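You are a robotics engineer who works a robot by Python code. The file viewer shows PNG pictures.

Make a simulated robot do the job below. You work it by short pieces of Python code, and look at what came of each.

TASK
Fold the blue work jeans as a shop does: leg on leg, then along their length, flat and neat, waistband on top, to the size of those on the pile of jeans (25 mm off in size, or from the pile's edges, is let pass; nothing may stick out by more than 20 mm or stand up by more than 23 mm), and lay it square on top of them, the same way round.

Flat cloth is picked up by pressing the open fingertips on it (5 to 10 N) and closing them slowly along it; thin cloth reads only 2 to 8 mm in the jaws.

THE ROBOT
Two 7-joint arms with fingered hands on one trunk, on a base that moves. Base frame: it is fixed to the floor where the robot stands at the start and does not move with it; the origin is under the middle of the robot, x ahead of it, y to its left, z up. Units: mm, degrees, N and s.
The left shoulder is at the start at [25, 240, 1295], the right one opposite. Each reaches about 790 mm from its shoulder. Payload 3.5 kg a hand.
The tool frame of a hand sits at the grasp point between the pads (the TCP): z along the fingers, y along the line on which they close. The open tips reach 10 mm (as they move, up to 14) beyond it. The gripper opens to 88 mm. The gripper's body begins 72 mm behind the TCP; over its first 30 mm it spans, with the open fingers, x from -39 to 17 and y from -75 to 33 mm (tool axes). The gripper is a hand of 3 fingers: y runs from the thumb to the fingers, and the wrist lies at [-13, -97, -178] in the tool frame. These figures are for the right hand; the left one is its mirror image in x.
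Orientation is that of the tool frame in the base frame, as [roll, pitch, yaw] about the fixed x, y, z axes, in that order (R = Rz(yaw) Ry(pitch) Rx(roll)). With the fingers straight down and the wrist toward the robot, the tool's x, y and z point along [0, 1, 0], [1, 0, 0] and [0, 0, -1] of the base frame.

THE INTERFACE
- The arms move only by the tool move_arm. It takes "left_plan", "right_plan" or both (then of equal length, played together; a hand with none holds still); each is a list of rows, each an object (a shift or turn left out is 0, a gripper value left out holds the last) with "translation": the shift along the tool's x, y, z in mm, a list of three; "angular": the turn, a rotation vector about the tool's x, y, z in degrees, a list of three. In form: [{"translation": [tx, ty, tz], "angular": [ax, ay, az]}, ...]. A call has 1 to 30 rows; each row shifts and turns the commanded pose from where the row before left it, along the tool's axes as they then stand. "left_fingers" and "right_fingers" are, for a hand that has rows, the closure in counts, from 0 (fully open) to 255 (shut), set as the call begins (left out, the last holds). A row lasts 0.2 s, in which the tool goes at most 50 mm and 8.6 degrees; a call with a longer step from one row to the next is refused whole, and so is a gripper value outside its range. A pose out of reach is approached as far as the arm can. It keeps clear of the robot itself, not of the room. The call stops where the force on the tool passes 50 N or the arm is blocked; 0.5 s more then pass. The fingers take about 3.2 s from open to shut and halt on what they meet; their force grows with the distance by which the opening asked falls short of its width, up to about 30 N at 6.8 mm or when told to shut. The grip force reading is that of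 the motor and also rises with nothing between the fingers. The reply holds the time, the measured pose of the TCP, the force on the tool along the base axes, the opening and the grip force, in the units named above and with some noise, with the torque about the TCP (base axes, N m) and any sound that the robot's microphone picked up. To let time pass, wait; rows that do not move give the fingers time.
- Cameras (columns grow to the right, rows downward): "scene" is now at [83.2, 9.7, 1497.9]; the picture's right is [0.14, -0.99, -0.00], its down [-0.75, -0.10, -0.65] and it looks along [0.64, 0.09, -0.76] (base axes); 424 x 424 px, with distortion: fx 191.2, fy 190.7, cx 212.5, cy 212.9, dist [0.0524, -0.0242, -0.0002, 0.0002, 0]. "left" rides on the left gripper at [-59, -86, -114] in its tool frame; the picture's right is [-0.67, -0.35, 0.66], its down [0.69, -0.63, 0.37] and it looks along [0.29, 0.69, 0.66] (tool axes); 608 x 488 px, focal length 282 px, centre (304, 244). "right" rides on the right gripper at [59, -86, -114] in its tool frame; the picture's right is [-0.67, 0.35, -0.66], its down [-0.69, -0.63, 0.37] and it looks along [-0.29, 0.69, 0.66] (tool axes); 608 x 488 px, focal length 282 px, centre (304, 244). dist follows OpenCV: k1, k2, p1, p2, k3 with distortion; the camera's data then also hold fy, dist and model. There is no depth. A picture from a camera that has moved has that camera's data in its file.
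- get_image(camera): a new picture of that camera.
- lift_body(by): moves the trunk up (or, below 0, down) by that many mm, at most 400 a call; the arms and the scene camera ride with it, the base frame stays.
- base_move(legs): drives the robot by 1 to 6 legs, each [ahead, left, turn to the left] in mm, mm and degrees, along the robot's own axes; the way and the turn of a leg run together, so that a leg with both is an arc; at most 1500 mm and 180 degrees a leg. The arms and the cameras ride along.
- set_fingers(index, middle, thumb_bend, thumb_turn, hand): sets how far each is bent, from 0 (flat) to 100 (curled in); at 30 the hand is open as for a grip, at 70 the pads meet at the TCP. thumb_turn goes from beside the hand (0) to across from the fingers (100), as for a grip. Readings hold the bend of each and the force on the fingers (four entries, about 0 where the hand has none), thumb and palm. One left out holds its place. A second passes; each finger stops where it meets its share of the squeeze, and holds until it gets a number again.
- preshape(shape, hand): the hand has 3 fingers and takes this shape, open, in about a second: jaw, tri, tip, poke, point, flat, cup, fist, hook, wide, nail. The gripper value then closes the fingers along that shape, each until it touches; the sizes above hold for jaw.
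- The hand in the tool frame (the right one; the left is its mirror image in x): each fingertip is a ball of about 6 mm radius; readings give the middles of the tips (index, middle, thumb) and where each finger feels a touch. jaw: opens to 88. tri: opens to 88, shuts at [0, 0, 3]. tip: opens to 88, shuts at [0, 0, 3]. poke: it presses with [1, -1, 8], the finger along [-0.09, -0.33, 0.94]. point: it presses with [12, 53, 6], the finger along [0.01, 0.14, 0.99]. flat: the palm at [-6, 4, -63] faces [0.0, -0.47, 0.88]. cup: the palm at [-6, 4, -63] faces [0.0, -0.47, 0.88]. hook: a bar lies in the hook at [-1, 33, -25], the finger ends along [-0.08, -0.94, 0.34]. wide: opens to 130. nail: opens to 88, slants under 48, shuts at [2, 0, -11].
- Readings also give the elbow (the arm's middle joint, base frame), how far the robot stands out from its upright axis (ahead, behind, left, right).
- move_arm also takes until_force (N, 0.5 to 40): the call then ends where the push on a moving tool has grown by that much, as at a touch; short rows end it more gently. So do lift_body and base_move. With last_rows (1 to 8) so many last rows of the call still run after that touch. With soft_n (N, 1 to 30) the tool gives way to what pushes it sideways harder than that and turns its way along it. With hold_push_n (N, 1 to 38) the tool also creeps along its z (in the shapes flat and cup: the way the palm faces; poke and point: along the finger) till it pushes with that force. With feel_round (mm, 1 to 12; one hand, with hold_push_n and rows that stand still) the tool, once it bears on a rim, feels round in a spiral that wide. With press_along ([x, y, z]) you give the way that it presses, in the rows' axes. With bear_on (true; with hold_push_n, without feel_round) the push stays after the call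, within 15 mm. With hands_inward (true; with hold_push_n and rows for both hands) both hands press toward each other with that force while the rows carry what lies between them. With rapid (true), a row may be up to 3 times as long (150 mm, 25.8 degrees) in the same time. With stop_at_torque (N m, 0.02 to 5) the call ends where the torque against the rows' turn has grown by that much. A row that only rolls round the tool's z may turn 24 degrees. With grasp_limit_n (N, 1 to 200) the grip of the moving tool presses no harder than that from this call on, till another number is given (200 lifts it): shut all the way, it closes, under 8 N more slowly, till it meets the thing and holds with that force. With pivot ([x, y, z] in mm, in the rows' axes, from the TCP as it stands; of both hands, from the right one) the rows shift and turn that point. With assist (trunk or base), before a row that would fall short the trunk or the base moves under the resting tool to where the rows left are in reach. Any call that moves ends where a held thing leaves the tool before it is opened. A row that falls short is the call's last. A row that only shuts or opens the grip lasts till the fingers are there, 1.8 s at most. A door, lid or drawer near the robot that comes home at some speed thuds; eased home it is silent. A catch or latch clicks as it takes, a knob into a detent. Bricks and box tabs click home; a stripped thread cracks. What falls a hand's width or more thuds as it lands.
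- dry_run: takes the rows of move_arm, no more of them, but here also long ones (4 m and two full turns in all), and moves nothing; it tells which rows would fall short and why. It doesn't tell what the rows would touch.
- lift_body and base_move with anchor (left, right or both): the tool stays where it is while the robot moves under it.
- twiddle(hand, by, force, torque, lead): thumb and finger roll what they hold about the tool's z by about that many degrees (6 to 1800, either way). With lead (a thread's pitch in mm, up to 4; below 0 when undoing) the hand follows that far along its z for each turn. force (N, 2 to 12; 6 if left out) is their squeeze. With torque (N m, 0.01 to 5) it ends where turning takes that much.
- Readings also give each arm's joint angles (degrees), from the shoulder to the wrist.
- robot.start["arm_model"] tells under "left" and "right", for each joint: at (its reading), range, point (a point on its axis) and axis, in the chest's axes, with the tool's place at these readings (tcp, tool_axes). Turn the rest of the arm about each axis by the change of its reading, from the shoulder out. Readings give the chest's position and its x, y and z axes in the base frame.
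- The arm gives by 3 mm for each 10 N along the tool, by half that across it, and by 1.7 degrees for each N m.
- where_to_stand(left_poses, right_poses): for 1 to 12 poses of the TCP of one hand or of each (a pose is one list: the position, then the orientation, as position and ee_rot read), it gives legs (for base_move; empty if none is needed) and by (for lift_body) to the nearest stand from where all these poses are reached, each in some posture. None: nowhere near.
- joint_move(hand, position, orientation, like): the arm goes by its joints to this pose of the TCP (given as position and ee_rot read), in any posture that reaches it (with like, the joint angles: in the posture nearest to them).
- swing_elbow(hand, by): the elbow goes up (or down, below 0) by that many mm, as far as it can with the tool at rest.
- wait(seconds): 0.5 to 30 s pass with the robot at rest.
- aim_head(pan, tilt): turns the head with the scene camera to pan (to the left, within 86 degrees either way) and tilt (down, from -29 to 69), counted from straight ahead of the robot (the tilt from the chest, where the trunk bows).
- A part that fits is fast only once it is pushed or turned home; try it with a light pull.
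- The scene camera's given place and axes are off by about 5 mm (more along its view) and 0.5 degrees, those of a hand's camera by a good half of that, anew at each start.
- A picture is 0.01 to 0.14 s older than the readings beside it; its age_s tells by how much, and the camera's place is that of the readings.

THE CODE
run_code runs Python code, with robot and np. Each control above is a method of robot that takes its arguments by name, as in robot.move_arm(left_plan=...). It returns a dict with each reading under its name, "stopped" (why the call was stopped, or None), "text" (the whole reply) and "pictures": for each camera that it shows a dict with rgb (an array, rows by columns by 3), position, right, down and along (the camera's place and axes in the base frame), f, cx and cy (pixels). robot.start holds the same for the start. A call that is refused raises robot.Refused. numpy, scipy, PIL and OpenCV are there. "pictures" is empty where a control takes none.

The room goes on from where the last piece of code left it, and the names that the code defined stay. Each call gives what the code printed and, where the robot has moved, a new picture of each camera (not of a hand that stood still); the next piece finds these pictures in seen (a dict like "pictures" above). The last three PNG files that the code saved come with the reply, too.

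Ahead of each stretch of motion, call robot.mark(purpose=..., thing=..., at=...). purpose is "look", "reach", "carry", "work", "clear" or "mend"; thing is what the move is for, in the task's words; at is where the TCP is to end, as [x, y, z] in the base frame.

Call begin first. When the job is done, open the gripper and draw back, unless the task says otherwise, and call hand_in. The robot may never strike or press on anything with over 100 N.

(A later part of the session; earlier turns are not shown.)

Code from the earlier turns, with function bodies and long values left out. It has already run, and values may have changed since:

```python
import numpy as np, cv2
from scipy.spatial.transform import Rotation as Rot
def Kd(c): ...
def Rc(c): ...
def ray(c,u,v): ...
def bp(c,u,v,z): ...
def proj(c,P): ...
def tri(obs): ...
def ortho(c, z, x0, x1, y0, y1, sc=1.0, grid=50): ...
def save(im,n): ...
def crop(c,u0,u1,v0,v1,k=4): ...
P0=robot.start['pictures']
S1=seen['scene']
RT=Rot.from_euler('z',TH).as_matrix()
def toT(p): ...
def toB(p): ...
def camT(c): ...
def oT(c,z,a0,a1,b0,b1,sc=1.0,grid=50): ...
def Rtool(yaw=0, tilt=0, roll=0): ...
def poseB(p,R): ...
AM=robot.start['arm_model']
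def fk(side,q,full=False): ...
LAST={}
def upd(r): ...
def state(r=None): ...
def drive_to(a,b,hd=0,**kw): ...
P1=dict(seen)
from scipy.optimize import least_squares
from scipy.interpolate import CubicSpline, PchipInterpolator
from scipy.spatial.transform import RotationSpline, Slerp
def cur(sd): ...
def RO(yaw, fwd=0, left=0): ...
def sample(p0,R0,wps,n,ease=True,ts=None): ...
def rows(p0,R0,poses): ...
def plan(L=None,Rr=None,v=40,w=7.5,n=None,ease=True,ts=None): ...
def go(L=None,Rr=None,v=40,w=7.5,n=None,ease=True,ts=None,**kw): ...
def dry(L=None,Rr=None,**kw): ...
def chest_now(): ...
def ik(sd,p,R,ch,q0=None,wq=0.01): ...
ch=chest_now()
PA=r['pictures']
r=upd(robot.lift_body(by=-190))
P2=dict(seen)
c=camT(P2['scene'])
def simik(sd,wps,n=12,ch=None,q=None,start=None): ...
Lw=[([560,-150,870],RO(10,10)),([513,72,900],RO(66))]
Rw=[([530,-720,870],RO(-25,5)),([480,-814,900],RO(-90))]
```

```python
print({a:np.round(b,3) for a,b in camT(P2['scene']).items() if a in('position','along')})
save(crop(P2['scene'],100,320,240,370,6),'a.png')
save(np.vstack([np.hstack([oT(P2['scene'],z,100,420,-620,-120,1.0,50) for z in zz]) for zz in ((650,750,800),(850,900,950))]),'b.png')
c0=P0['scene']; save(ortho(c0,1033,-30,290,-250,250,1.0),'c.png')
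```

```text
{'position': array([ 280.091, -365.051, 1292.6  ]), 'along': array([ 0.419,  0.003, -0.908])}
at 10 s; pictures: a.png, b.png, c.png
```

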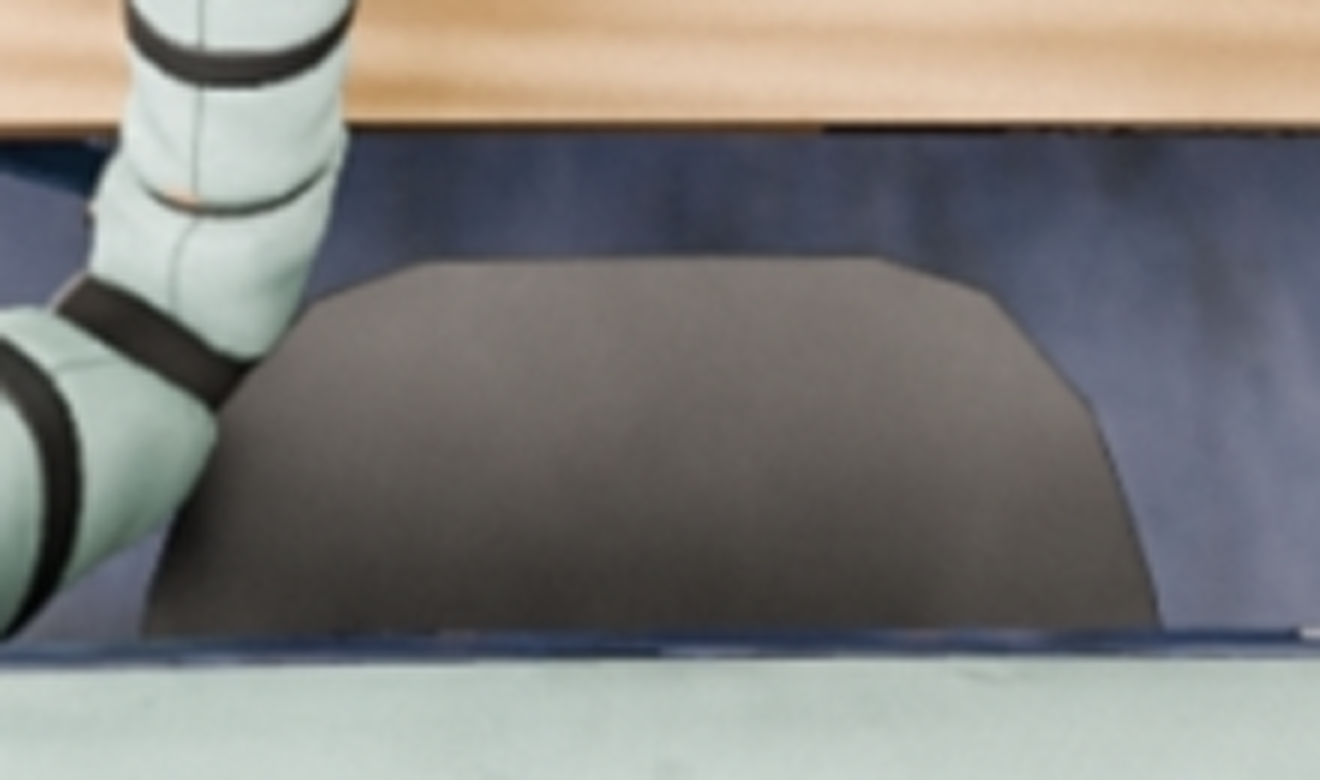

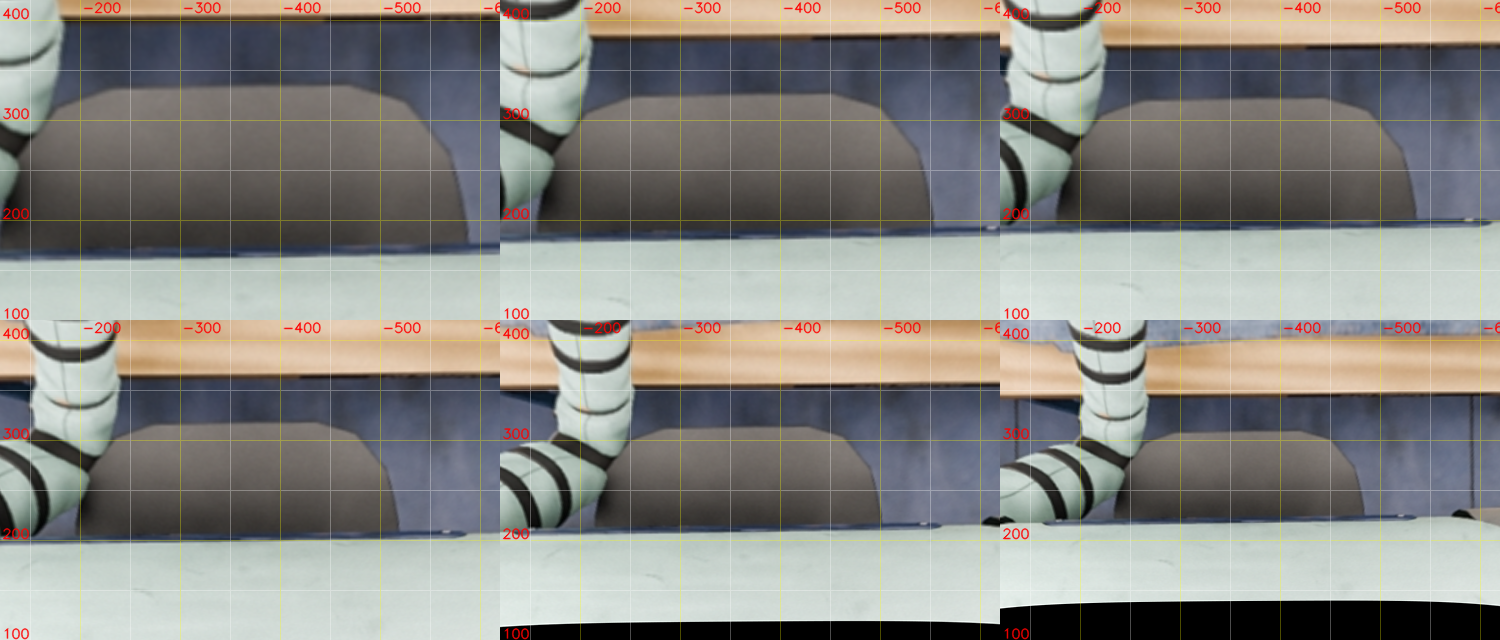

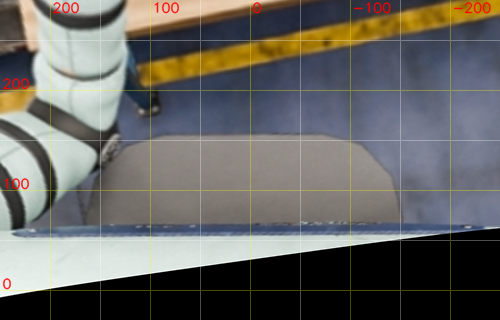

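```python
def aik(sd,p,R,ch,psi):
    # analytic-ish IK with elbow swivel psi (0 = elbow down, + = outward/up); returns list of solutions
    cp,cR=ch; sg=1 if sd=='left' else -1
    sh=cp+cR@np.array([38,240*sg,1.]); w=np.array(p)+R@np.array([13*sg,-97,-178.])
    d=w-sh; L=np.linalg.norm(d); u=d/L
    l1,l2=302.,288.
    if L>l1+l2-2: return None
    x=(l1*l1-l2*l2+L*L)/(2*L); rr=np.sqrt(max(l1*l1-x*x,0))
    dn=np.array([0,0,-1.]); dn=dn-u*(u@dn); dn/=np.linalg.norm(dn); out=np.cross(u,dn); out*=np.sign(out@(cR[:,1]*sg)) 
    el=sh+u*x+rr*(np.cos(np.radians(psi))*dn+np.sin(np.radians(psi))*out)
    pt=cR.T@(np.array(p)-cp); Rt=cR.T@R; et=cR.T@(el-cp)
    best=None
    for q0 in ([20,30,0,100,20,-100,90],[20,40,0,100,60,-120,30],[40,40,-20,60,-30,-70,100]):
        def f(q):
            P,Q,pts,_=fk(sd,q,True); return np.r_[P-pt,300*cv2.Rodrigues(Rt.T@Q)[0].ravel(),0.3*(pts[3]-et)]
        s=least_squares(f,np.array(q0,float),max_nfev=40)
        q=(s.x+180)%360-180; rg=np.array(AM[sd]['range']); mg=np.min(np.minimum(q-rg[:,0],rg[:,1]-q))
        e=np.linalg.norm(s.fun[:6])
        if e<3 and q[5]<0 and (best is None or mg>best[1]): best=(q,mg,el)
        if best: break
    return best
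def scan(sd,p,R,ch=None,psis=(0,20,40,60,80),name=''):
    ch=ch or chest_now(); print(name,sd,p)
    for psi in psis:
        b=aik(sd,p,R,ch,psi)
        print('   psi',psi,None if b is None else (np.round(b[0]).astype(int),int(b[1]),np.round(b[2]).astype(int)))
scan('left',[513,72,812],RO(66),name='y66')
scan('left',[513,72,812],RO(66,20),name='y66 f20')
scan('left',[513,72,812],RO(0),name='y0')
scan('left',[513,72,812],RO(-114),name='y-114')
scan('right',[845,-835,812],RO(-15,25),name='far hem')
chb=(chest_now()[0]+[-100,0,0],chest_now()[1])
scan('right',[480,-814,812],RO(-90),chb,name='near hem -90')
scan('right',[480,-814,812],RO(-90,20),chb,name='near hem -90 f20')
scan('left',[363,72,830],RO(66),chb,name='dragged')
```

```text
y66 left [513, 72, 812]
   psi 0 (array([  17,    3,   27,  127,   22, -130,   78]), 17, array([251, -99, 815]))
   psi 20 (array([  11,   20,   17,  127,   43, -141,  103]), 17, array([223, -19, 829]))
   psi 40 (array([   7,   37,    7,  126,   60, -144,  125]), 17, array([209,  56, 869]))
   psi 60 (array([   6,   54,   -2,  126,   70, -137,  139]), 17, array([211, 117, 930]))
   psi 80 (array([  10,   71,  -14,  126,   74, -124,  148]), 17, array([ 227,  155, 1005]))
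y66 f20 left [513, 72, 812]
   psi 0 (array([  6,  -2,  29, 134,  16, -99,  71]), 10, array([ 189, -125,  807]))
   psi 20 (array([  -1,   14,   19,  134,   23, -104,   91]), 10, array([155, -43, 820]))
   psi 40 (array([  -5,   31,   10,  133,   31, -107,  111]), 10, array([139,  36, 859]))
   psi 60 (array([  -7,   49,    2,  133,   37, -108,  130]), 10, array([144, 104, 917]))
   psi 80 (array([  -6,   67,   -8,  133,   42, -105,  148]), 10, array([168, 151, 990]))
y0 left [513, 72, 812]
   psi 0 (array([  17,    7,   47,  124,   72, -129,   16]), 20, array([246, -71, 818]))
   psi 20 (array([   6,   20,   36,  123,   74, -115,   23]), 20, array([194,  -7, 831]))
   psi 40 (array([ -2,  35,  27, 123,  74, -98,  29]), 21, array([155,  57, 871]))
   psi 60 (array([-10,  51,  20, 122,  73, -81,  35]), 21, array([135, 113, 931]))
   psi 80 (array([-16,  67,  13, 122,  70, -64,  42]), 22, array([ 137,  154, 1006]))
y-114 left [513, 72, 812]
   psi 0 None
   psi 20 None
   psi 40 None
   psi 60 (array([  22,   59,    1,   83,  152, -145,  -47]), 12, array([279, 124, 966]))
   psi 80 (array([  24,   72,  -15,   83,  150, -122,  -66]), 14, array([ 278,  148, 1019]))
far hem right [845, -835, 812]
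   psi 0 (array([ 50,  26,  29,  51,  34, -44,  -3]), 48, array([ 418, -706,  937]))
   psi 20 (array([ 47,  33,  12,  51,  39, -40,   9]), 48, array([ 408, -733,  942]))
   psi 40 (array([ 47,  41,  -4,  51,  43, -35,  21]), 48, array([ 402, -759,  956]))
   psi 60 (array([ 48,  48, -22,  51,  46, -29,  33]), 49, array([ 401, -779,  978]))
   psi 80 (array([ 53,  55, -42,  51,  45, -23,  49]), 49, array([ 405, -792, 1004]))
near hem -90 right [480, -814, 812]
   psi 0 (array([  31,    9,   25,  106,   19, -143,  111]), 21, array([ 229, -646,  843]))
   psi 20 (array([  26,   24,   12,  105,   54, -163,  144]), 0, array([ 212, -717,  856]))
   psi 40 None
   psi 60 (array([  27,   54,  -14,  105,   92, -160,  177]), -5, array([ 207, -831,  945]))
   psi 80 (array([  34,   69,  -31,  106,   93, -140,  175]), -3, array([ 219, -861, 1011]))
near hem -90 f20 right [480, -814, 812]
   psi 0 (array([  21,    6,   26,  117,   12, -119,  106]), 26, array([ 177, -636,  821]))
   psi 20 (array([  16,   21,   14,  117,   31, -129,  128]), 27, array([ 156, -713,  834]))
   psi 40 (array([  13,   37,    4,  117,   48, -133,  149]), 23, array([ 147, -784,  872]))
   psi 60 (array([  14,   54,   -8,  117,   60, -130,  165]), 7, array([ 151, -841,  929]))
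   psi 80 (array([  19,   70,  -23,  117,   67, -121,  175]), -3, array([ 168, -876, 1000]))
dragged left [363, 72, 830]
   psi 0 (array([  12,    1,   30,  138,   29, -138,   78]), 6, array([ 125, -106,  810]))
   psi 20 (array([   5,   18,   21,  137,   51, -149,  106]), 6, array([ 90, -24, 825]))
   psi 40 (array([   0,   35,   13,  137,   68, -152,  129]), 7, array([ 69,  54, 867]))
   psi 60 (array([  -3,   53,    6,  137,   75, -143,  142]), 7, array([ 66, 118, 931]))
   psi 80 (array([  -4,   71,   -1,  137,   76, -128,  150]), 7, array([  80,  160, 1011]))
at 10 s; pictures: none, as the robot has not moved
```

```python
def chest_at(a,b,hd,ch=None):
    cp,cR=ch or chest_now(); x,y,h=LAST['robot x, y, heading']; b0=toT([x,y,0]); Z=Rot.from_euler('z',hd-(h-11),degrees=True).as_matrix()
    return np.array([a,b,0.])+Z@(cp-b0), Z@cR
c1=chest_at(126,-520,40); c2=chest_at(126,-270,-30); c3=chest_at(20,-365,0)
scan('right',[988,-816,812],RO(-75,25),c1,(0,30,60),'pinch hem')
scan('right',[770,-740,990],RO(-80,55),c1,(0,30,60),'lifted, base1')
scan('right',[770,-740,990],RO(-80,55),c2,(0,30,60),'lifted, base2')
scan('left',[948,82,812],RO(90,25),c2,(0,30,60),'pinch hip')
scan('left',[735,55,1020],RO(90,50),c2,(0,30,60),'top, base2')
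scan('left',[735,55,1020],RO(90,50),c3,(0,30,60),'top, base3')
scan('left',[510,55,835],RO(90,55),c3,(0,30,60),'end')
scan('right',[478,-785,835],RO(-80,55),c3,(0,30,60),'end')
Lw=[([560,-170,880],RO(10,20)),([580,-20,980],RO(65,40))]; Rw=[([550,-740,890],RO(-25,20)),([620,-900,980],RO(-85,40))]
simik('left',Lw,8); simik('right',Rw,8)
dry(Lw,Rw)
```

```text
pinch hem right [988, -816, 812]
   psi 0 (array([ 43,  43,  44,  43, -11, -74, 106]), 41, array([ 592, -694,  962]))
   psi 30 (array([ 37,  52,  21,  43,  12, -79, 118]), 41, array([ 591, -730,  972]))
   psi 60 (array([ 36,  61,  -4,  43,  33, -79, 129]), 41, array([ 595, -756,  997]))
lifted, base1 right [770, -740, 990]
   psi 0 (array([  23,   12,   43,  136,   -2, -111,  115]), 8, array([ 445, -657,  830]))
   psi 30 (array([   8,   34,   31,  135,   25, -134,  153]), 9, array([ 459, -786,  864]))
   psi 60 (array([  -5,   58,   24,  134,   56, -150, -166]), 5, array([ 479, -880,  958]))
lifted, base2 right [770, -740, 990]
   psi 0 (array([ 72,  -3,   8,  55, -15, -60, 107]), 20, array([ 335, -579, 1004]))
   psi 30 (array([ 73,  10, -17,  55,   3, -67, 124]), 32, array([ 325, -620, 1015]))
   psi 60 (array([ 79,  21, -42,  55,  20, -69, 141]), 31, array([ 320, -650, 1046]))
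pinch hip left [948, 82, 812]
   psi 0 None
   psi 30 None
   psi 60 None
top, base2 left [735, 55, 1020]
   psi 0 (array([  31,   22,   47,  133,   21, -134,  123]), 11, array([472, -64, 863]))
   psi 30 (array([  13,   42,   37,  132,   56, -153,  166]), 5, array([447,  61, 897]))
   psi 60 (array([  -4,   64,   34,  131,   76, -149, -167]), 5, array([425, 152, 990]))
top, base3 left [735, 55, 1020]
   psi 0 (array([ 62,  18,  21,  77,  -1, -94, 118]), 41, array([349, -82, 973]))
   psi 30 (array([  60,   35,   -2,   76,   23, -102,  139]), 32, array([336, -11, 992]))
   psi 60 (array([  64,   52,  -28,   77,   43, -101,  157]), 14, array([ 326,   40, 1045]))
end left [510, 55, 835]
   psi 0 (array([  9,   0,  20, 122,  -5, -74, 112]), 22, array([ 106, -120,  808]))
   psi 30 (array([  5,  25,   4, 121,   4, -87, 144]), 22, array([ 87,   0, 835]))
   psi 60 (array([  7,  50, -13, 122,  16, -98, 174]), -1, array([106,  99, 910]))
end right [478, -785, 835]
   psi 0 (array([  2,  -3,  20, 127,  -6, -62,  99]), 17, array([  63, -600,  807]))
   psi 30 (array([ -4,  22,   5, 126,  -5, -76, 133]), 17, array([  40, -724,  834]))
   psi 60 (array([ -2,  49, -11, 126,   4, -90, 165]), 7, array([  62, -829,  905]))
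left [ 543. -232.  855.] [  24.    6.  -21.  135.   48. -146.   87.] 1.4 [ 289. -111.  821.]
left [ 554. -198.  868.] [  21.   19.  -22.  140.   39. -130.   85.] 1.4 [280. -45. 830.]
left [ 561. -166.  882.] [  17.   27.  -21.  143.   29. -115.   84.] 3.6 [260.  -1. 840.]
left [ 567. -134.  898.] [  15.   24.  -15.  143.   25. -113.   86.] 8.6 [249. -15. 832.]
left [ 572. -104.  916.] [  15.   19.   -8.  143.   22. -114.   88.] 11.6 [248. -33. 825.]
left [576. -75. 935.] [  17.   15.   -2.  143.   20. -116.   92.] 12.8 [257. -52. 822.]
left [579. -47. 957.] [  20.   12.    4.  143.   19. -121.   97.] 12.1 [276. -68. 823.]
left [580. -20. 980.] [  25.    9.    9.  143.   18. -126.  103.] 9.5 [301. -84. 828.]
right [ 525. -689.  868.] [   4.   49.    5.  143.   63. -110.   84.] 1.2 [ 203. -833.  911.]
right [ 541. -721.  881.] [  -1.   47.   10.  142.   52. -100.   81.] 1.0 [ 180. -827.  904.]
right [ 556. -752.  896.] [ -2.  44.  14. 140.  45. -95.  83.] 0.4 [ 173. -818.  896.]
right [ 570. -783.  911.] [  1.  41.  19. 136.  45. -98.  89.] 0.4 [ 187. -811.  888.]
right [ 583. -813.  927.] [   6.   40.   22.  133.   46. -103.   96.] 0.5 [ 208. -804.  882.]
right [ 596. -843.  944.] [  11.   38.   25.  128.   46. -109.  104.] 0.5 [ 235. -797.  878.]
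right [ 609. -872.  961.] [  17.   37.   28.  123.   45. -114.  111.] 0.5 [ 266. -789.  880.]
right [ 620. -900.  980.] [  24.   36.   31.  118.   43. -120.  118.] 0.5 [ 301. -782.  886.]
16 rows: left hand would fall short: row 7, 8, 9, 10 (row 7: joint 4 at its end (1 is at the shoulder); short by 5.0 mm and 2.0 degrees; another posture of the arm reaches the last pose; with assist the robot looks for a place from which the rows are in reach)
left fingertips at the last pose, as now bent (base frame): [[588.0, 125.0, 988.0], [577.0, 129.0, 981.0], [573.0, 56.0, 966.0]]
right fingertips at the last pose, as now bent (base frame): [[799.0, -800.0, 981.0], [788.0, -803.0, 972.0], [776.0, -730.0, 974.0]]
at 10 s; pictures: scene
```

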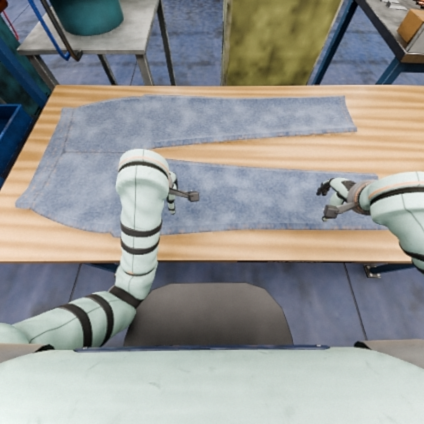

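```python
def extra(r):
    keys=('leant','short','stopped','sound','slip','left the','thud','bump','touch')
    for l in r['text'].split('\n'):
        if any(k in l for k in keys): print('   !!',l)
def check(L=None,Rr=None,tol=6):
    ok=True
    for sd,w in (('left',L),('right',Rr)):
        if w:
            p,R=cur(sd); e=np.linalg.norm(p-np.array(w[-1][0])); ea=np.degrees(Rot.from_matrix(R.T@w[-1][1]).magnitude())
            if e>tol or ea>4: print('   OFF',sd,round(e,1),round(ea,1)); ok=False
    return ok
def mv(L=None,Rr=None,v=40,w=7.5,n=None,ease=True,ts=None,tol=6,**kw):
    pl=plan(L,Rr,v,w,n,ease,ts); d=robot.dry_run(**pl)
    if 'every row is in reach' not in d['text']: raise Exception(d['text'])
    r=upd(robot.move_arm(**pl,**kw)); extra(r); state()
    if 'until_force' not in kw and (not check(L,Rr,tol) or r['stopped']): print(r['text'][-700:]); raise Exception('move ended off')
    return r
Lw=[([600,-170,890],RO(12,15)),([660,30,980],RO(60,30))]; Rw=[([560,-740,890],RO(-25,20)),([620,-900,980],RO(-85,35))]
simik('left',Lw,8); simik('right',Rw,8)
robot.mark(purpose='reach',thing='far leg of the jeans, hem corner',at=list(toB([988,-816,900])))
r=mv(Lw,Rw)
```

```text
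left [ 560. -234.  860.] [  27.    4.  -18.  131.   50. -149.   87.] 1.1 [ 305. -126.  826.]
left [ 584. -199.  877.] [  27.   14.  -17.  133.   45. -135.   84.] 1.1 [312. -71. 834.]
left [ 603. -163.  893.] [  26.   22.  -15.  135.   39. -124.   84.] 0.8 [307. -31. 844.]
left [ 619. -126.  910.] [  26.   22.   -9.  134.   38. -124.   87.] 0.1 [311. -28. 846.]
left [633. -89. 927.] [  28.   22.   -3.  132.   37. -124.   90.] 0.1 [318. -26. 850.]
left [645. -50. 944.] [  30.   22.    3.  130.   36. -125.   93.] 0.1 [328. -26. 855.]
left [654. -11. 962.] [  32.   22.    9.  127.   34. -126.   97.] 0.2 [340. -25. 862.]
left [660.  30. 980.] [  35.   22.   15.  124.   33. -127.  100.] 0.2 [354. -23. 871.]
right [ 530. -688.  868.] [   5.   49.    4.  142.   63. -110.   84.] 1.2 [ 209. -833.  911.]
right [ 549. -719.  880.] [   1.   47.    9.  140.   52. -101.   81.] 0.9 [ 190. -828.  905.]
right [ 565. -750.  895.] [  0.  45.  13. 138.  45. -96.  83.] 0.4 [ 183. -820.  897.]
right [ 579. -780.  910.] [   4.   42.   17.  135.   46. -101.   90.] 0.5 [ 200. -813.  890.]
right [ 592. -810.  926.] [   8.   41.   20.  131.   47. -107.   97.] 0.5 [ 223. -806.  885.]
right [ 603. -841.  943.] [  14.   39.   24.  126.   48. -114.  105.] 0.6 [ 251. -799.  883.]
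right [ 613. -870.  961.] [  20.   38.   27.  121.   48. -121.  112.] 0.6 [ 282. -791.  886.]
right [ 620. -900.  980.] [  27.   37.   30.  116.   47. -127.  119.] 0.5 [ 316. -783.  894.]
left T [662.5  29.3 977.7] y [0.44 0.87 0.25] z [ 0.5  -0.   -0.87] F [ 0.6 -0.5 -0.3] open 65.4 grip 0.0 q [34.8, 24.3, 14.0, 124.0, 35.6, -128.4, 102.7] elb [354. -14. 872.]
right T [ 623.6 -901.   978.3] y [ 0.08 -1.    0.05] z [ 0.57  0.   -0.82] F [-1.   0.4  0.1] open 65.4 grip 0.1 q [28.3, 36.1, 31.3, 116.1, 46.7, -128.2, 117.9] elb [ 321. -780.  892.]
t 14.6 base T [ 126.5 -363.9] 0.4 chest T [ 155.6 -365.5 1113.8] chest z ax [0.184 0.001 0.983] out [570.0, 240.0, 450.0, 600.0] trunk [-193.0, 262.0] stopped None
at 15 s; pictures: scene, right, left
```

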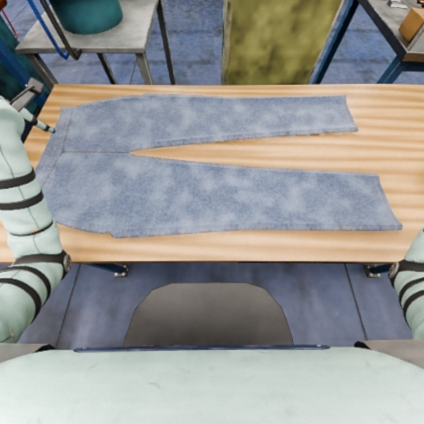

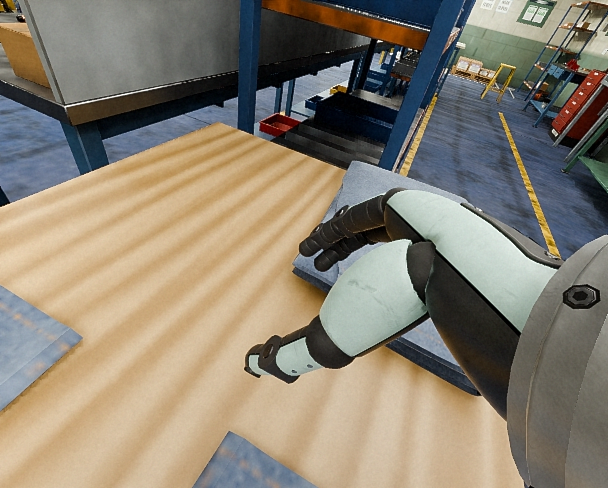

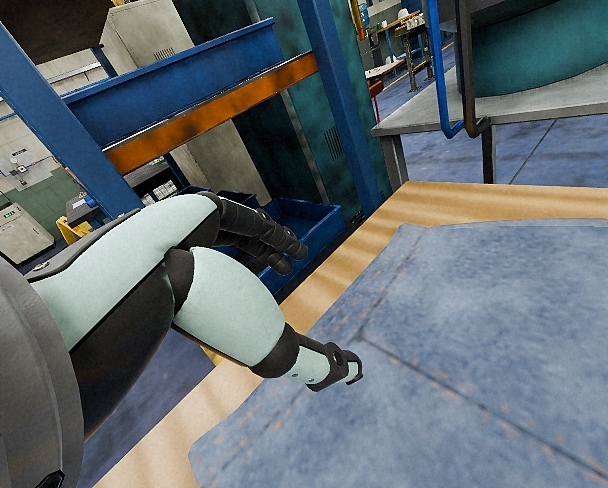

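```python
P3=dict(seen)
def triT(obs):
    P,e=tri(obs); return np.round(toT(P),1),e
print('far-left table corner',triT([(P3['left'],407,181),(P3['scene'],55,84),(P0['scene'],480/3,501/3)]))
print('far-right table corner',triT([(P3['right'],220,122),(S1,130+480/7,120+160/7),(P1['scene'],221,165)]))
print('crotch',triT([(P0['right'],149,48),(P0['left'],355,193),(P1['left'],306,314)]))
save(oT(P3['scene'],802,350,1100,-1000,300,1.2),'a.png')
save(np.hstack([oT(P3['left'],802,450,1100,-200,300,1.2),oT(P3['right'],802,450,1100,-1450,-700,1.2)]),'b.png')
```

```text
far-left table corner (array([1076.8,  261. ,  792.5]), [array([-4.8,  2.1]), array([ 1.9, -0.5]), array([ 0.3, -0.5])])
far-right table corner (array([ 1002.1, -1320.3,   846.3]), [array([-5.6,  0.1]), array([ 1.6, -0.2]), array([-0.3,  0. ])])
crotch (array([ 723.4, -102.7,  806.8]), [array([-1.9, -0.3]), array([ 0.9, -0.6]), array([-0.8, -1.1])])
at 15 s; pictures: a.png, b.png
```

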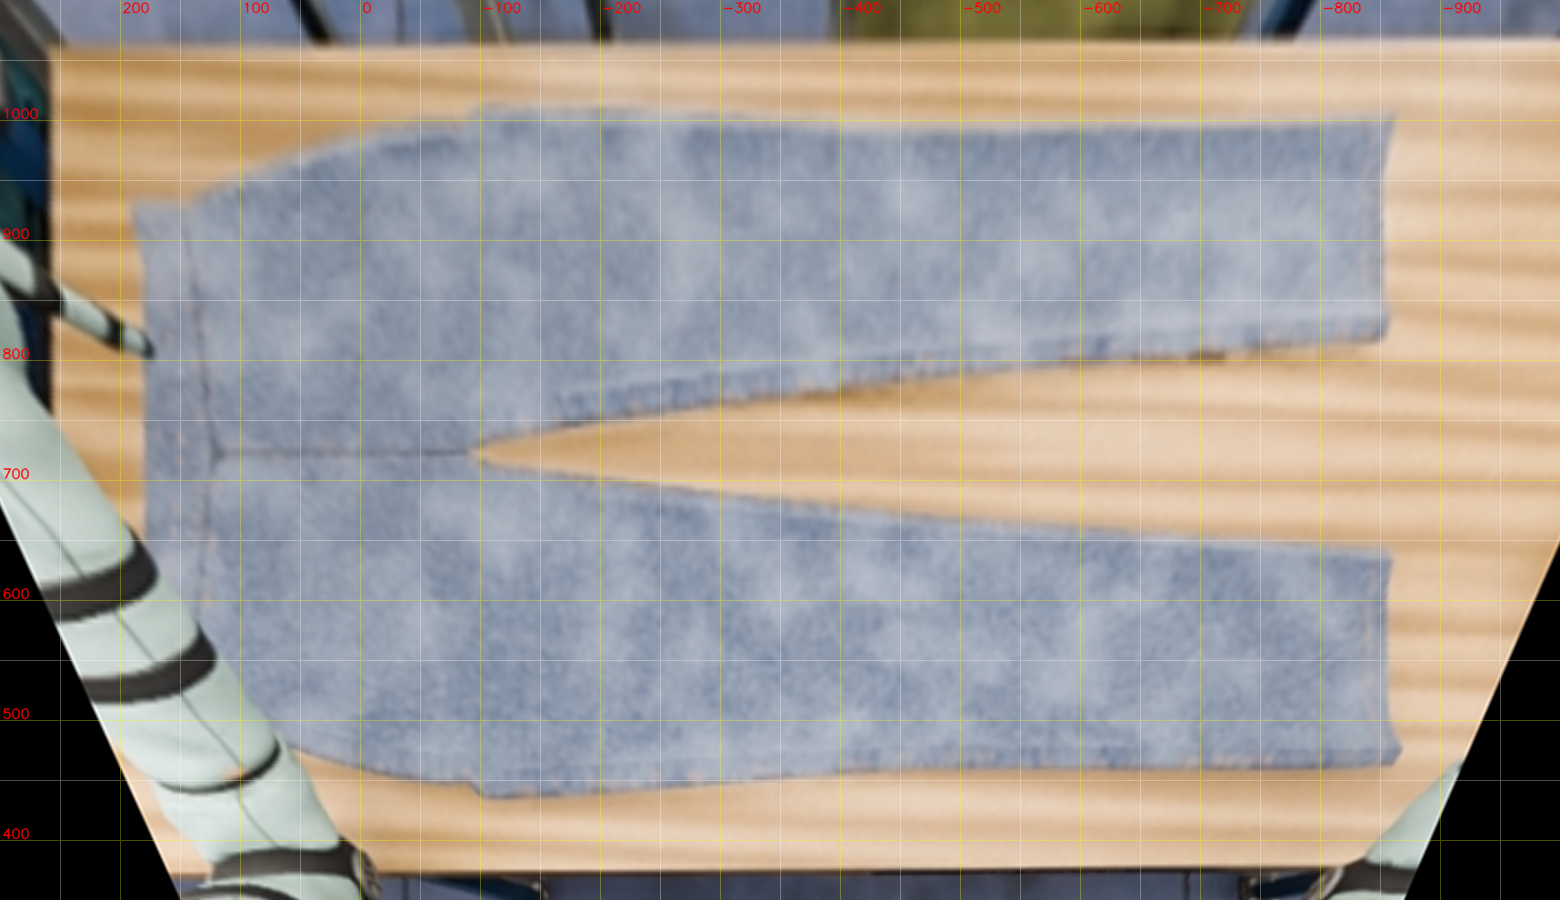

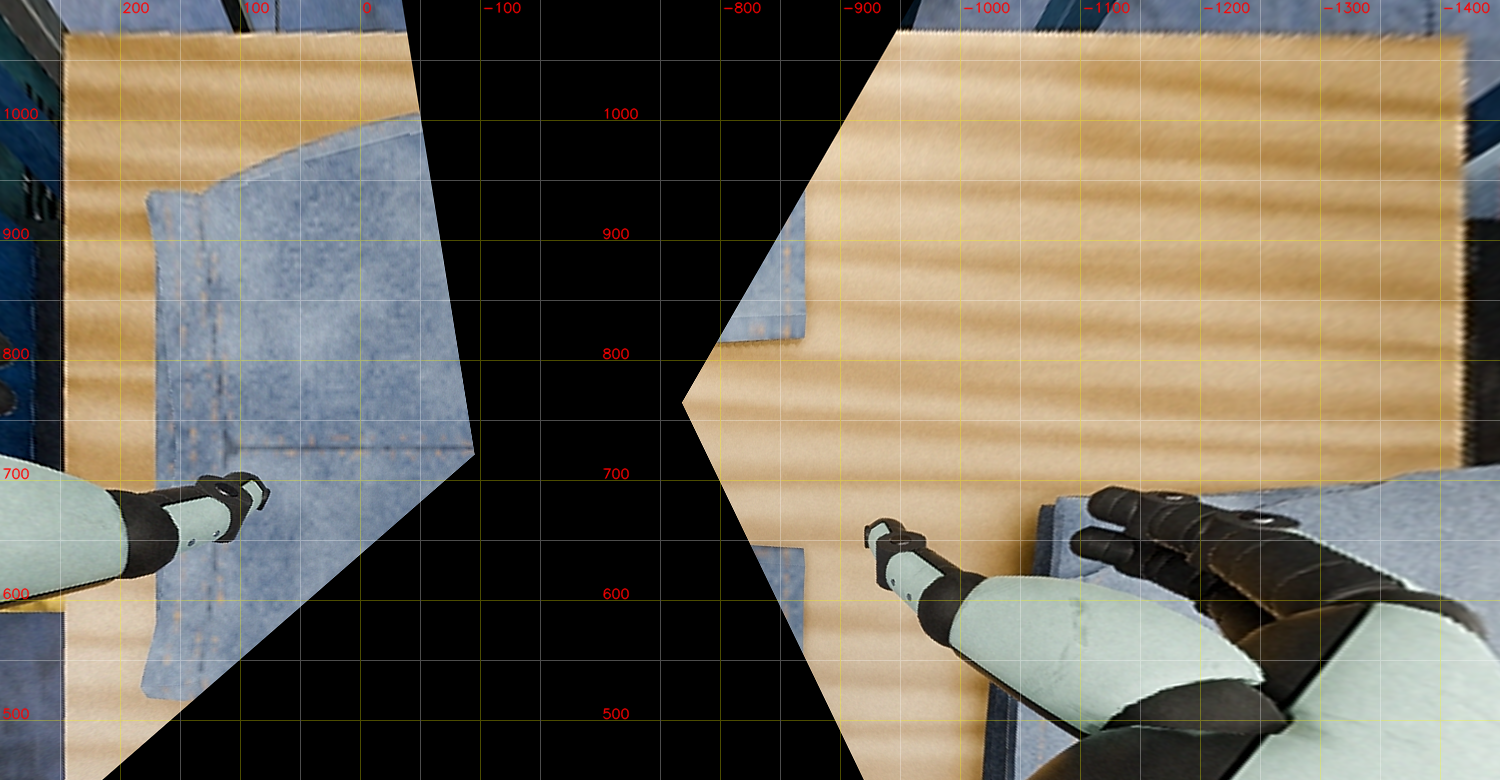

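```python
robot.mark(purpose='reach',thing='far leg of the jeans, hem corner',at=list(toB([986,-822,865])))
r=drive_to(122,-530,46); extra(r); state()
assert not r['stopped']
scan('right',[986,-822,812],RO(-78,18),None,(0,30),'pinch hem')
r=mv(None,[([986,-822,870],RO(-78,18))])
```

```text
left T [218.2 126.2 977.3] y [-0.31  0.92  0.25] z [ 0.35  0.35 -0.87] F [ 0.1 -0.1 -0.2] open 65.4 grip 0.1 q [34.9, 24.3, 13.9, 123.8, 35.5, -128.3, 102.7] elb [  32. -124.  872.]
right T [ 850.9 -556.9  978.4] y [ 0.76 -0.65  0.05] z [ 0.4   0.41 -0.82] F [-0.1 -0.4  0.7] open 65.4 grip 0.2 q [28.2, 36.1, 31.3, 116.2, 46.7, -128.1, 117.9] elb [ 552. -687.  892.]
t 17.2 base T [ 123.6 -531.3] 45.7 chest T [ 141.  -512.1 1113.8] chest z ax [0.128 0.131 0.983] out [570.0, 250.0, 450.0, 600.0] trunk [-193.0, 262.0] stopped None
pinch hem right [986, -822, 812]
   psi 0 (array([ 42,  52,  46,  33,  -6, -79, 106]), 31, array([ 615, -691,  992]))
   psi 30 (array([ 37,  58,  23,  34,  18, -82, 116]), 31, array([ 613, -714,  998]))
left T [219.3 125.5 977.8] y [-0.31  0.92  0.25] z [ 0.35  0.35 -0.87] F [ 0.4 -0.2  0.3] open 65.4 grip 0.2 q [34.9, 24.3, 13.9, 123.9, 35.5, -128.4, 102.7] elb [  32. -124.  872.]
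right T [ 986.2 -822.4  869.4] y [ 0.2  -0.98  0.06] z [ 0.31  0.   -0.95] F [-0.5 -0.2 -0.4] open 65.4 grip 0.1 q [34.6, 60.5, 27.7, 45.4, 24.3, -95.7, 116.2] elb [ 612. -735.  997.]
t 20.4 base T [ 123.5 -531.2] 45.6 chest T [ 142.  -512.8 1113.6] chest z ax [0.129 0.131 0.983] out [570.0, 250.0, 450.0, 860.0] trunk [-193.0, 262.0] stopped None
at 20 s; pictures: scene, right, left
```

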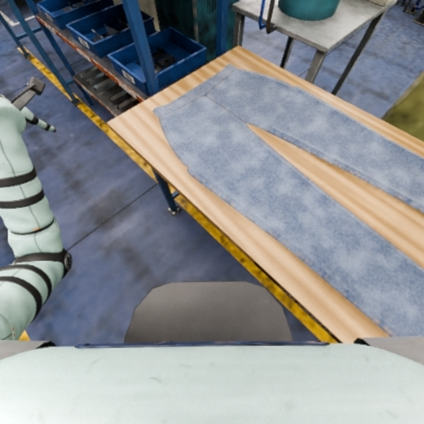

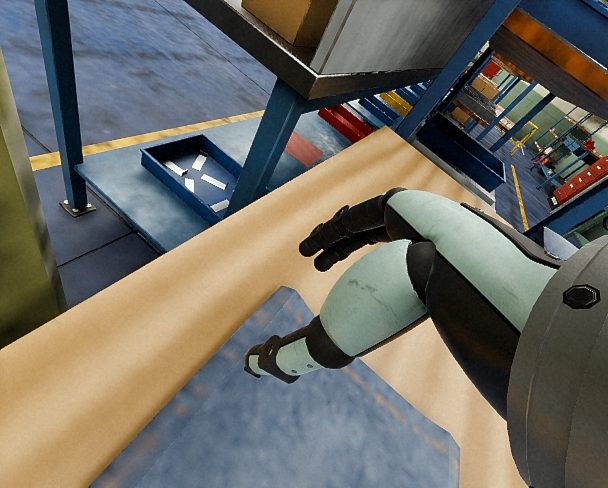

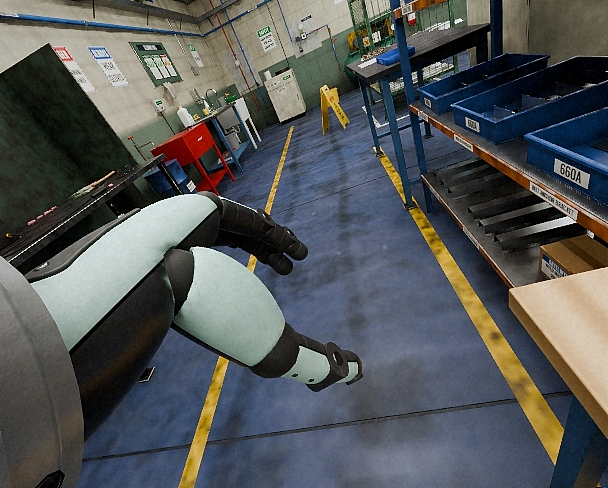

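```python
P4=dict(seen)
def tipsT(sd,p=None,R=None):
    if p is None: p,R=cur(sd)
    return np.array([p+R@np.array(t) for t in LAST[sd+'_fingertips']])
def mark_pts(im,pts,a1,b1,sc,col=(255,0,0)):
    for q in pts: cv2.circle(im,(int((b1-q[1])*sc),int((a1-q[0])*sc)),int(6*sc),col,1)
    return im
im=oT(P4['right'],803,780,1090,-950,-680,3,25)
print(tipsT('right'))
save(mark_pts(im,tipsT('right'),1090,-680,3),'a.png')
print('table corner',triT([(P3['right'],220,122),(P4['right'],385,126)]))
print('hem inner',triT([(P3['right'],83,338),(P4['right'],460,447)]))
```

```text
[[ 999.84410102 -856.81426073  869.62259838]
 [ 986.09271725 -860.55755103  865.8866618 ]
 [ 979.87374213 -785.57701408  863.88330795]]
table corner (array([ 1076.7, -1438.3,   792.7]), [array([0. , 0.3]), array([ 0.1, -0.4])])
hem inner (array([ 815.4, -869. ,  805.7]), [array([ 0. , -0.1]), array([-0. ,  0.1])])
at 20 s; pictures: a.png
```

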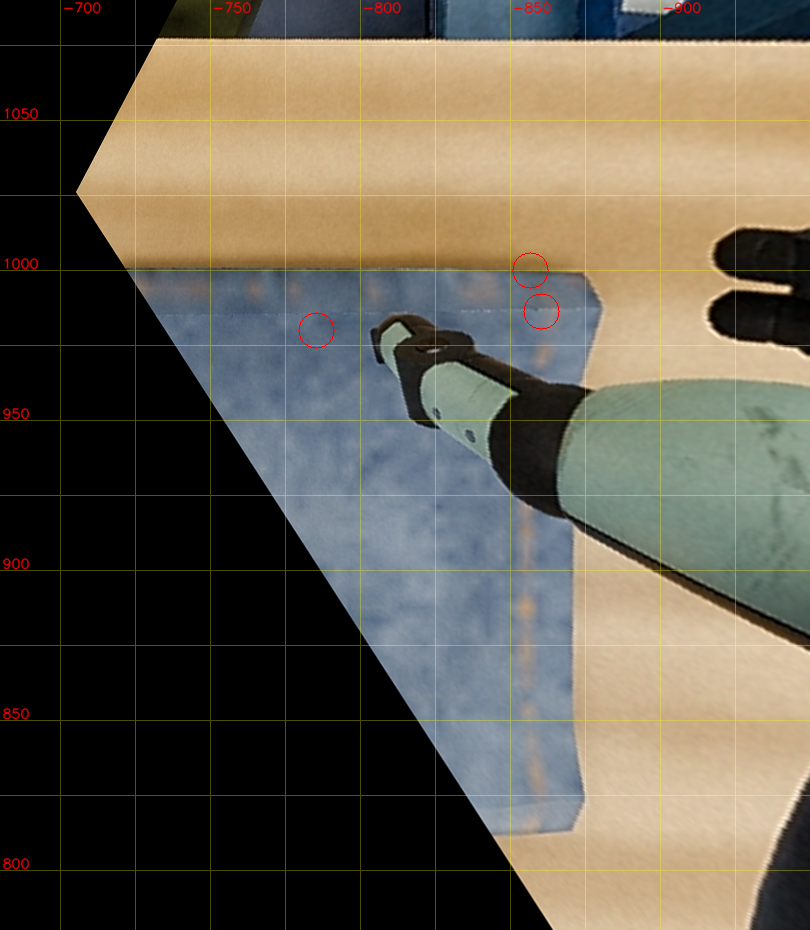

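```python
RG=Rtool(-80,2,18)
print(np.round(tipsT('right',np.array([982,-818,812.]),RG),1))
r=mv(None,[([982,-818,826],RG)],v=25)
r=mv(None,[([982,-818,796],RG)],n=15,ease=False,until_force=6)
print(LAST['right_finger forces'],np.round(tipsT('right'),1))
```

```text
[[ 994.8 -852.8  811.3]
 [ 980.9 -856.   807.4]
 [ 976.6 -780.9  807.5]]
left T [219.2 125.4 978. ] y [-0.31  0.92  0.25] z [ 0.35  0.35 -0.87] F [0.2 0.5 0.5] open 65.4 grip 0.1 q [34.9, 24.3, 13.9, 123.9, 35.5, -128.4, 102.7] elb [  32. -124.  872.]
right T [ 982.1 -818.7  826.3] y [ 0.18 -0.98  0.04] z [ 0.31  0.01 -0.95] F [ 1.4 -1.1  1.8] open 65.4 grip 0.1 q [33.6, 57.8, 26.5, 42.4, 22.0, -90.5, 118.7] elb [ 608. -730.  984.]
t 21.3 base T [ 123.5 -531.2] 45.6 chest T [ 142.  -512.9 1113.6] chest z ax [0.129 0.131 0.983] out [570.0, 250.0, 450.0, 860.0] trunk [-193.0, 262.0] stopped None
   !! stopped in row 11 (right hand): the force on the tool changed by as much as was asked; the commanded pose now lies on the row's line, as far along as the tool got
left T [218.8 125.6 977.8] y [-0.31  0.92  0.25] z [ 0.35  0.35 -0.87] F [0.  0.7 0.4] open 65.4 grip 0.0 q [34.9, 24.3, 13.9, 123.8, 35.5, -128.4, 102.7] elb [  32. -124.  872.]
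right T [ 983.  -817.9  813.6] y [ 0.17 -0.98  0.04] z [ 0.31  0.02 -0.95] F [ 1.6 -1.4  4. ] open 30.1 grip 1.0 q [34.5, 57.6, 25.3, 39.2, 20.8, -87.2, 118.4] elb [ 609. -726.  984.]
t 23.9 base T [ 123.5 -531.2] 45.6 chest T [ 141.2 -512.8 1113.6] chest z ax [0.129 0.131 0.983] out [570.0, 250.0, 450.0, 850.0] trunk [-193.0, 262.0] stopped stopped in row 11 (right hand): the force on the tool changed by as much as was asked; the commanded pose now lies on the row's line, as far along as the tool got
[0.1, 0.1, 0.0, 0.0, 0.0, 0.0] [[ 992.9 -837.6  812. ]
 [ 979.1 -839.5  808.7]
 [ 979.8 -797.1  809.7]]
at 24 s; pictures: scene, right
```

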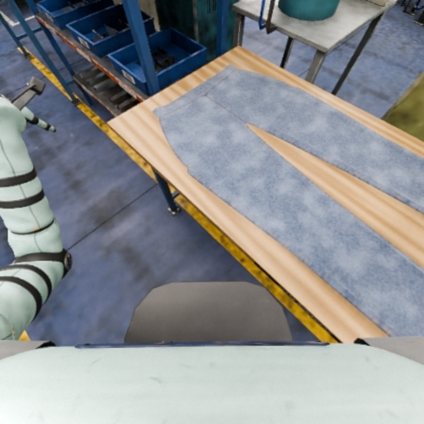

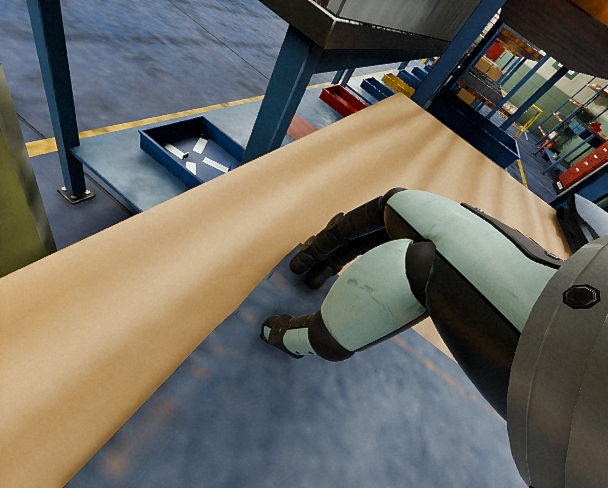

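```python
print(LAST['text'])
P5=dict(seen)
save(crop(P5['right'],170,470,170,420,4),'a.png')
im=oT(P5['right'],803,780,1090,-950,-680,3,25)
save(mark_pts(im,tipsT('right'),1090,-680,3),'b.png')
```

```text
time: 23.9
left_position: [190.8, 165.0, 977.8]
left_ee_rot: [164.1, 25.5, -157.5]
left_wrist_force: [-0.1, 0.7, 0.4]
left_ft_torque: [-0.16, 0.11, -0.1]
left_opening: 65.4
left_finger_force: 0.0
left_shape: jaw
left_bend: [41.0, 42.0, 40.0, 99.0]
left_finger forces: [0.1, 0.1, 0.1, 0.0, 0.1, 0.0]
left_fingertips: [[-5.5, 36.6, 4.6], [9.5, 36.0, 3.2], [0.6, -37.1, 3.5]]
left_joint angles: [34.9, 24.3, 13.9, 123.8, 35.5, -128.4, 102.7]
left_elbow: [55.0, -116.0, 872.0]
right_position: [1121.0, -615.3, 813.6]
right_ee_rot: [177.7, -18.2, 21.8]
right_wrist_force: [1.8, -1.1, 4.0]
right_ft_torque: [-0.16, 0.21, 0.12]
right_opening: 30.1
right_finger_force: 1.0
right_shape: jaw
right_bend: [56.0, 57.0, 57.0, 100.0]
right_finger forces: [0.1, 0.1, 0.0, 0.0, 0.0, 0.0]
right_fingertips: [[5.2, 21.1, 4.2], [-9.0, 20.4, 3.0], [-0.5, -21.2, 3.1]]
right_joint angles: [34.5, 57.6, 25.3, 39.2, 20.8, -87.2, 118.4]
right_elbow: [736.0, -597.0, 984.0]
right joints allow a turn about the tool's z of: [10.0, -80.0]
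trunk travel left (down, up): [-193.0, 262.0]
robot x, y, heading: [222.6, -497.9, 56.6]
stands out: [570.0, 250.0, 450.0, 850.0]
chest position: [236.4, -476.4, 1113.6]
chest axes: [[0.5407, 0.821, -0.1834], [-0.8351, 0.5501, 0.0005], [0.1013, 0.1529, 0.983]]
head pan, tilt: [0.0, 54.9]
stops so far: 1
stopped in row 11 (right hand): the force on the tool changed by as much as was asked; the commanded pose now lies on the row's line, as far along as the tool got
at 24 s; pictures: a.png, b.png
```

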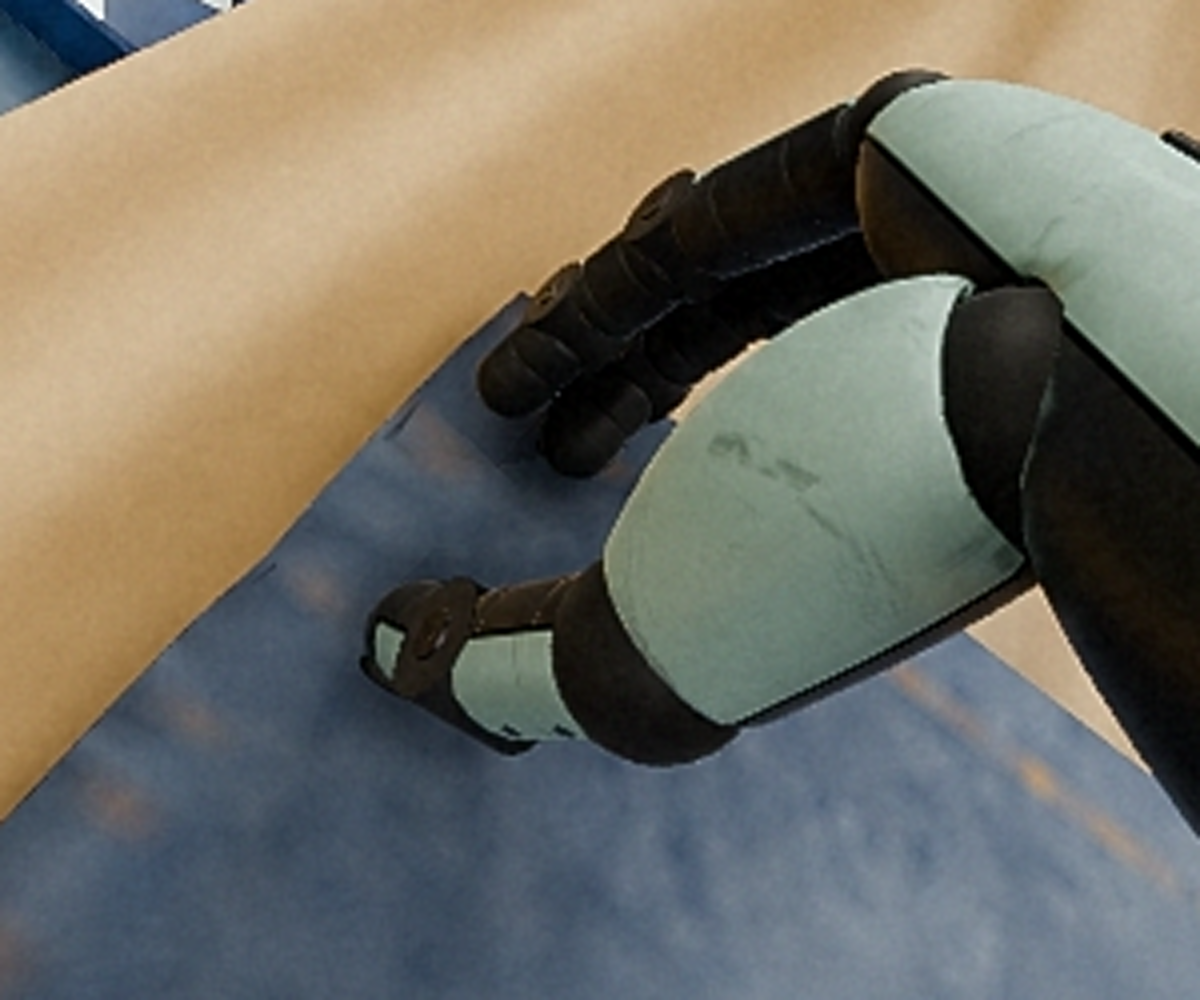

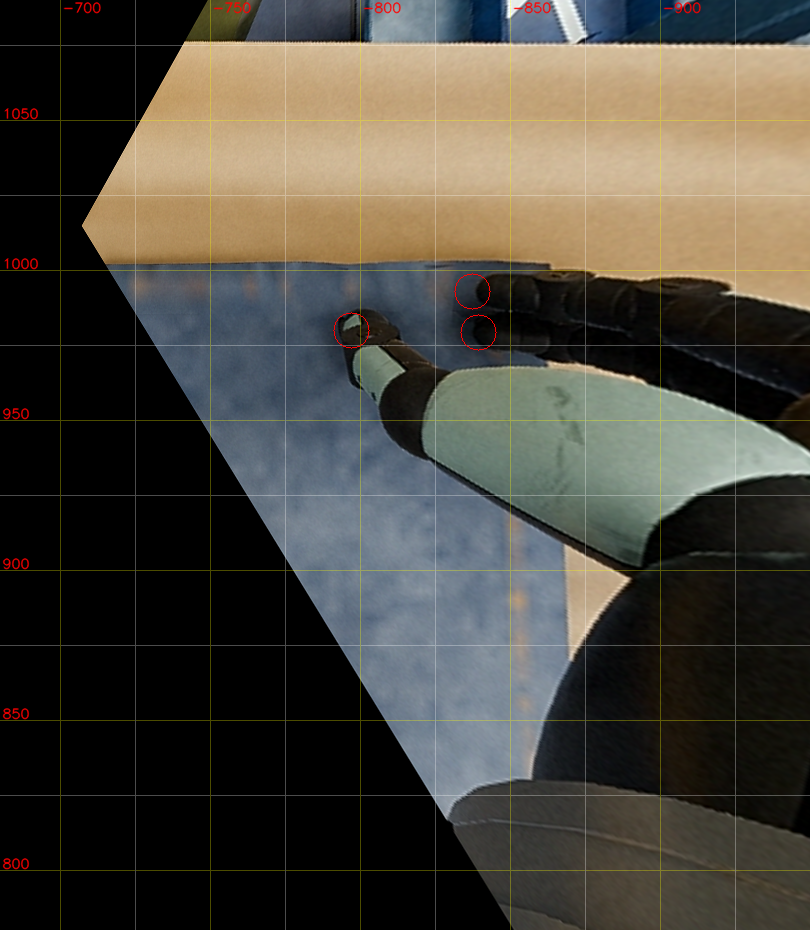

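```python
def pinch(sd,shift=-15,nrow=6,push=7,rest=4,**kw):
    p,R=cur(sd); ydir=R[:,1].copy(); ydir[2]=0; ydir/=np.linalg.norm(ydir)
    step=R.T@ydir*shift/nrow
    rw=[{'translation':[float(x) for x in step]} for _ in range(nrow)]+[{'translation':[0,0,0]} for _ in range(rest)]
    r=upd(robot.move_arm(**{sd+'_plan':rw,sd+'_fingers':255},hold_push_n=push,press_along=[float(x) for x in R.T@[0,0,-1]],**kw))
    extra(r); state(); print(LAST[sd+'_finger forces'],LAST[sd+'_bend'],np.round(tipsT(sd),1)); return r
robot.mark(purpose='reach',thing='far leg of the jeans, hem corner (pinch)',at=list(toB([980,-803,810])))
r=pinch('right',-15,6,7)
print(r['text'][-500:])
```

```text
!! stopped in row 6 (right hand): the held thing left the tool; the commanded pose is now the measured one
left T [218.  126.  977.5] y [-0.31  0.92  0.25] z [ 0.35  0.35 -0.87] F [-0.2 -0.6  1.2] open 65.4 grip 0.0 q [34.9, 24.3, 13.9, 123.8, 35.5, -128.4, 102.7] elb [  32. -124.  872.]
right T [ 980.4 -805.4  812.4] y [ 0.17 -0.99  0.03] z [ 0.31  0.02 -0.95] F [ 1.3 -2.   7.1] open 0.0 grip 0.1 q [35.1, 56.3, 25.6, 40.5, 20.5, -89.5, 120.0] elb [ 609. -720.  980.]
t 25.6 base T [ 123.5 -531.2] 45.6 chest T [ 140.3 -512.2 1113.7] chest z ax [0.128 0.131 0.983] out [570.0, 250.0, 450.0, 830.0] trunk [-192.0, 262.0] stopped stopped in row 6 (right hand): the held thing left the tool; the commanded pose is now the measured one
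[0.0, 0.1, 0.0, 0.1, 0.1, 0.1] [67.0, 73.0, 70.0, 100.0] [[ 987.9 -812.2  810.3]
 [ 972.  -806.   808.4]
 [ 982.  -803.   810.9]]
lbow: [735.0, -591.0, 980.0]
right joints allow a turn about the tool's z of: [10.0, -80.0]
trunk travel left (down, up): [-192.0, 262.0]
robot x, y, heading: [222.6, -497.9, 56.6]
stands out: [570.0, 250.0, 450.0, 830.0]
chest position: [235.5, -476.0, 1113.7]
chest axes: [[0.5408, 0.821, -0.1831], [-0.8351, 0.55, -0.0004], [0.1004, 0.1531, 0.9831]]
head pan, tilt: [0.0, 54.9]
stops so far: 1
stopped in row 6 (right hand): the held thing left the tool; the commanded pose is now the measured one
at 26 s; pictures: scene, right
```

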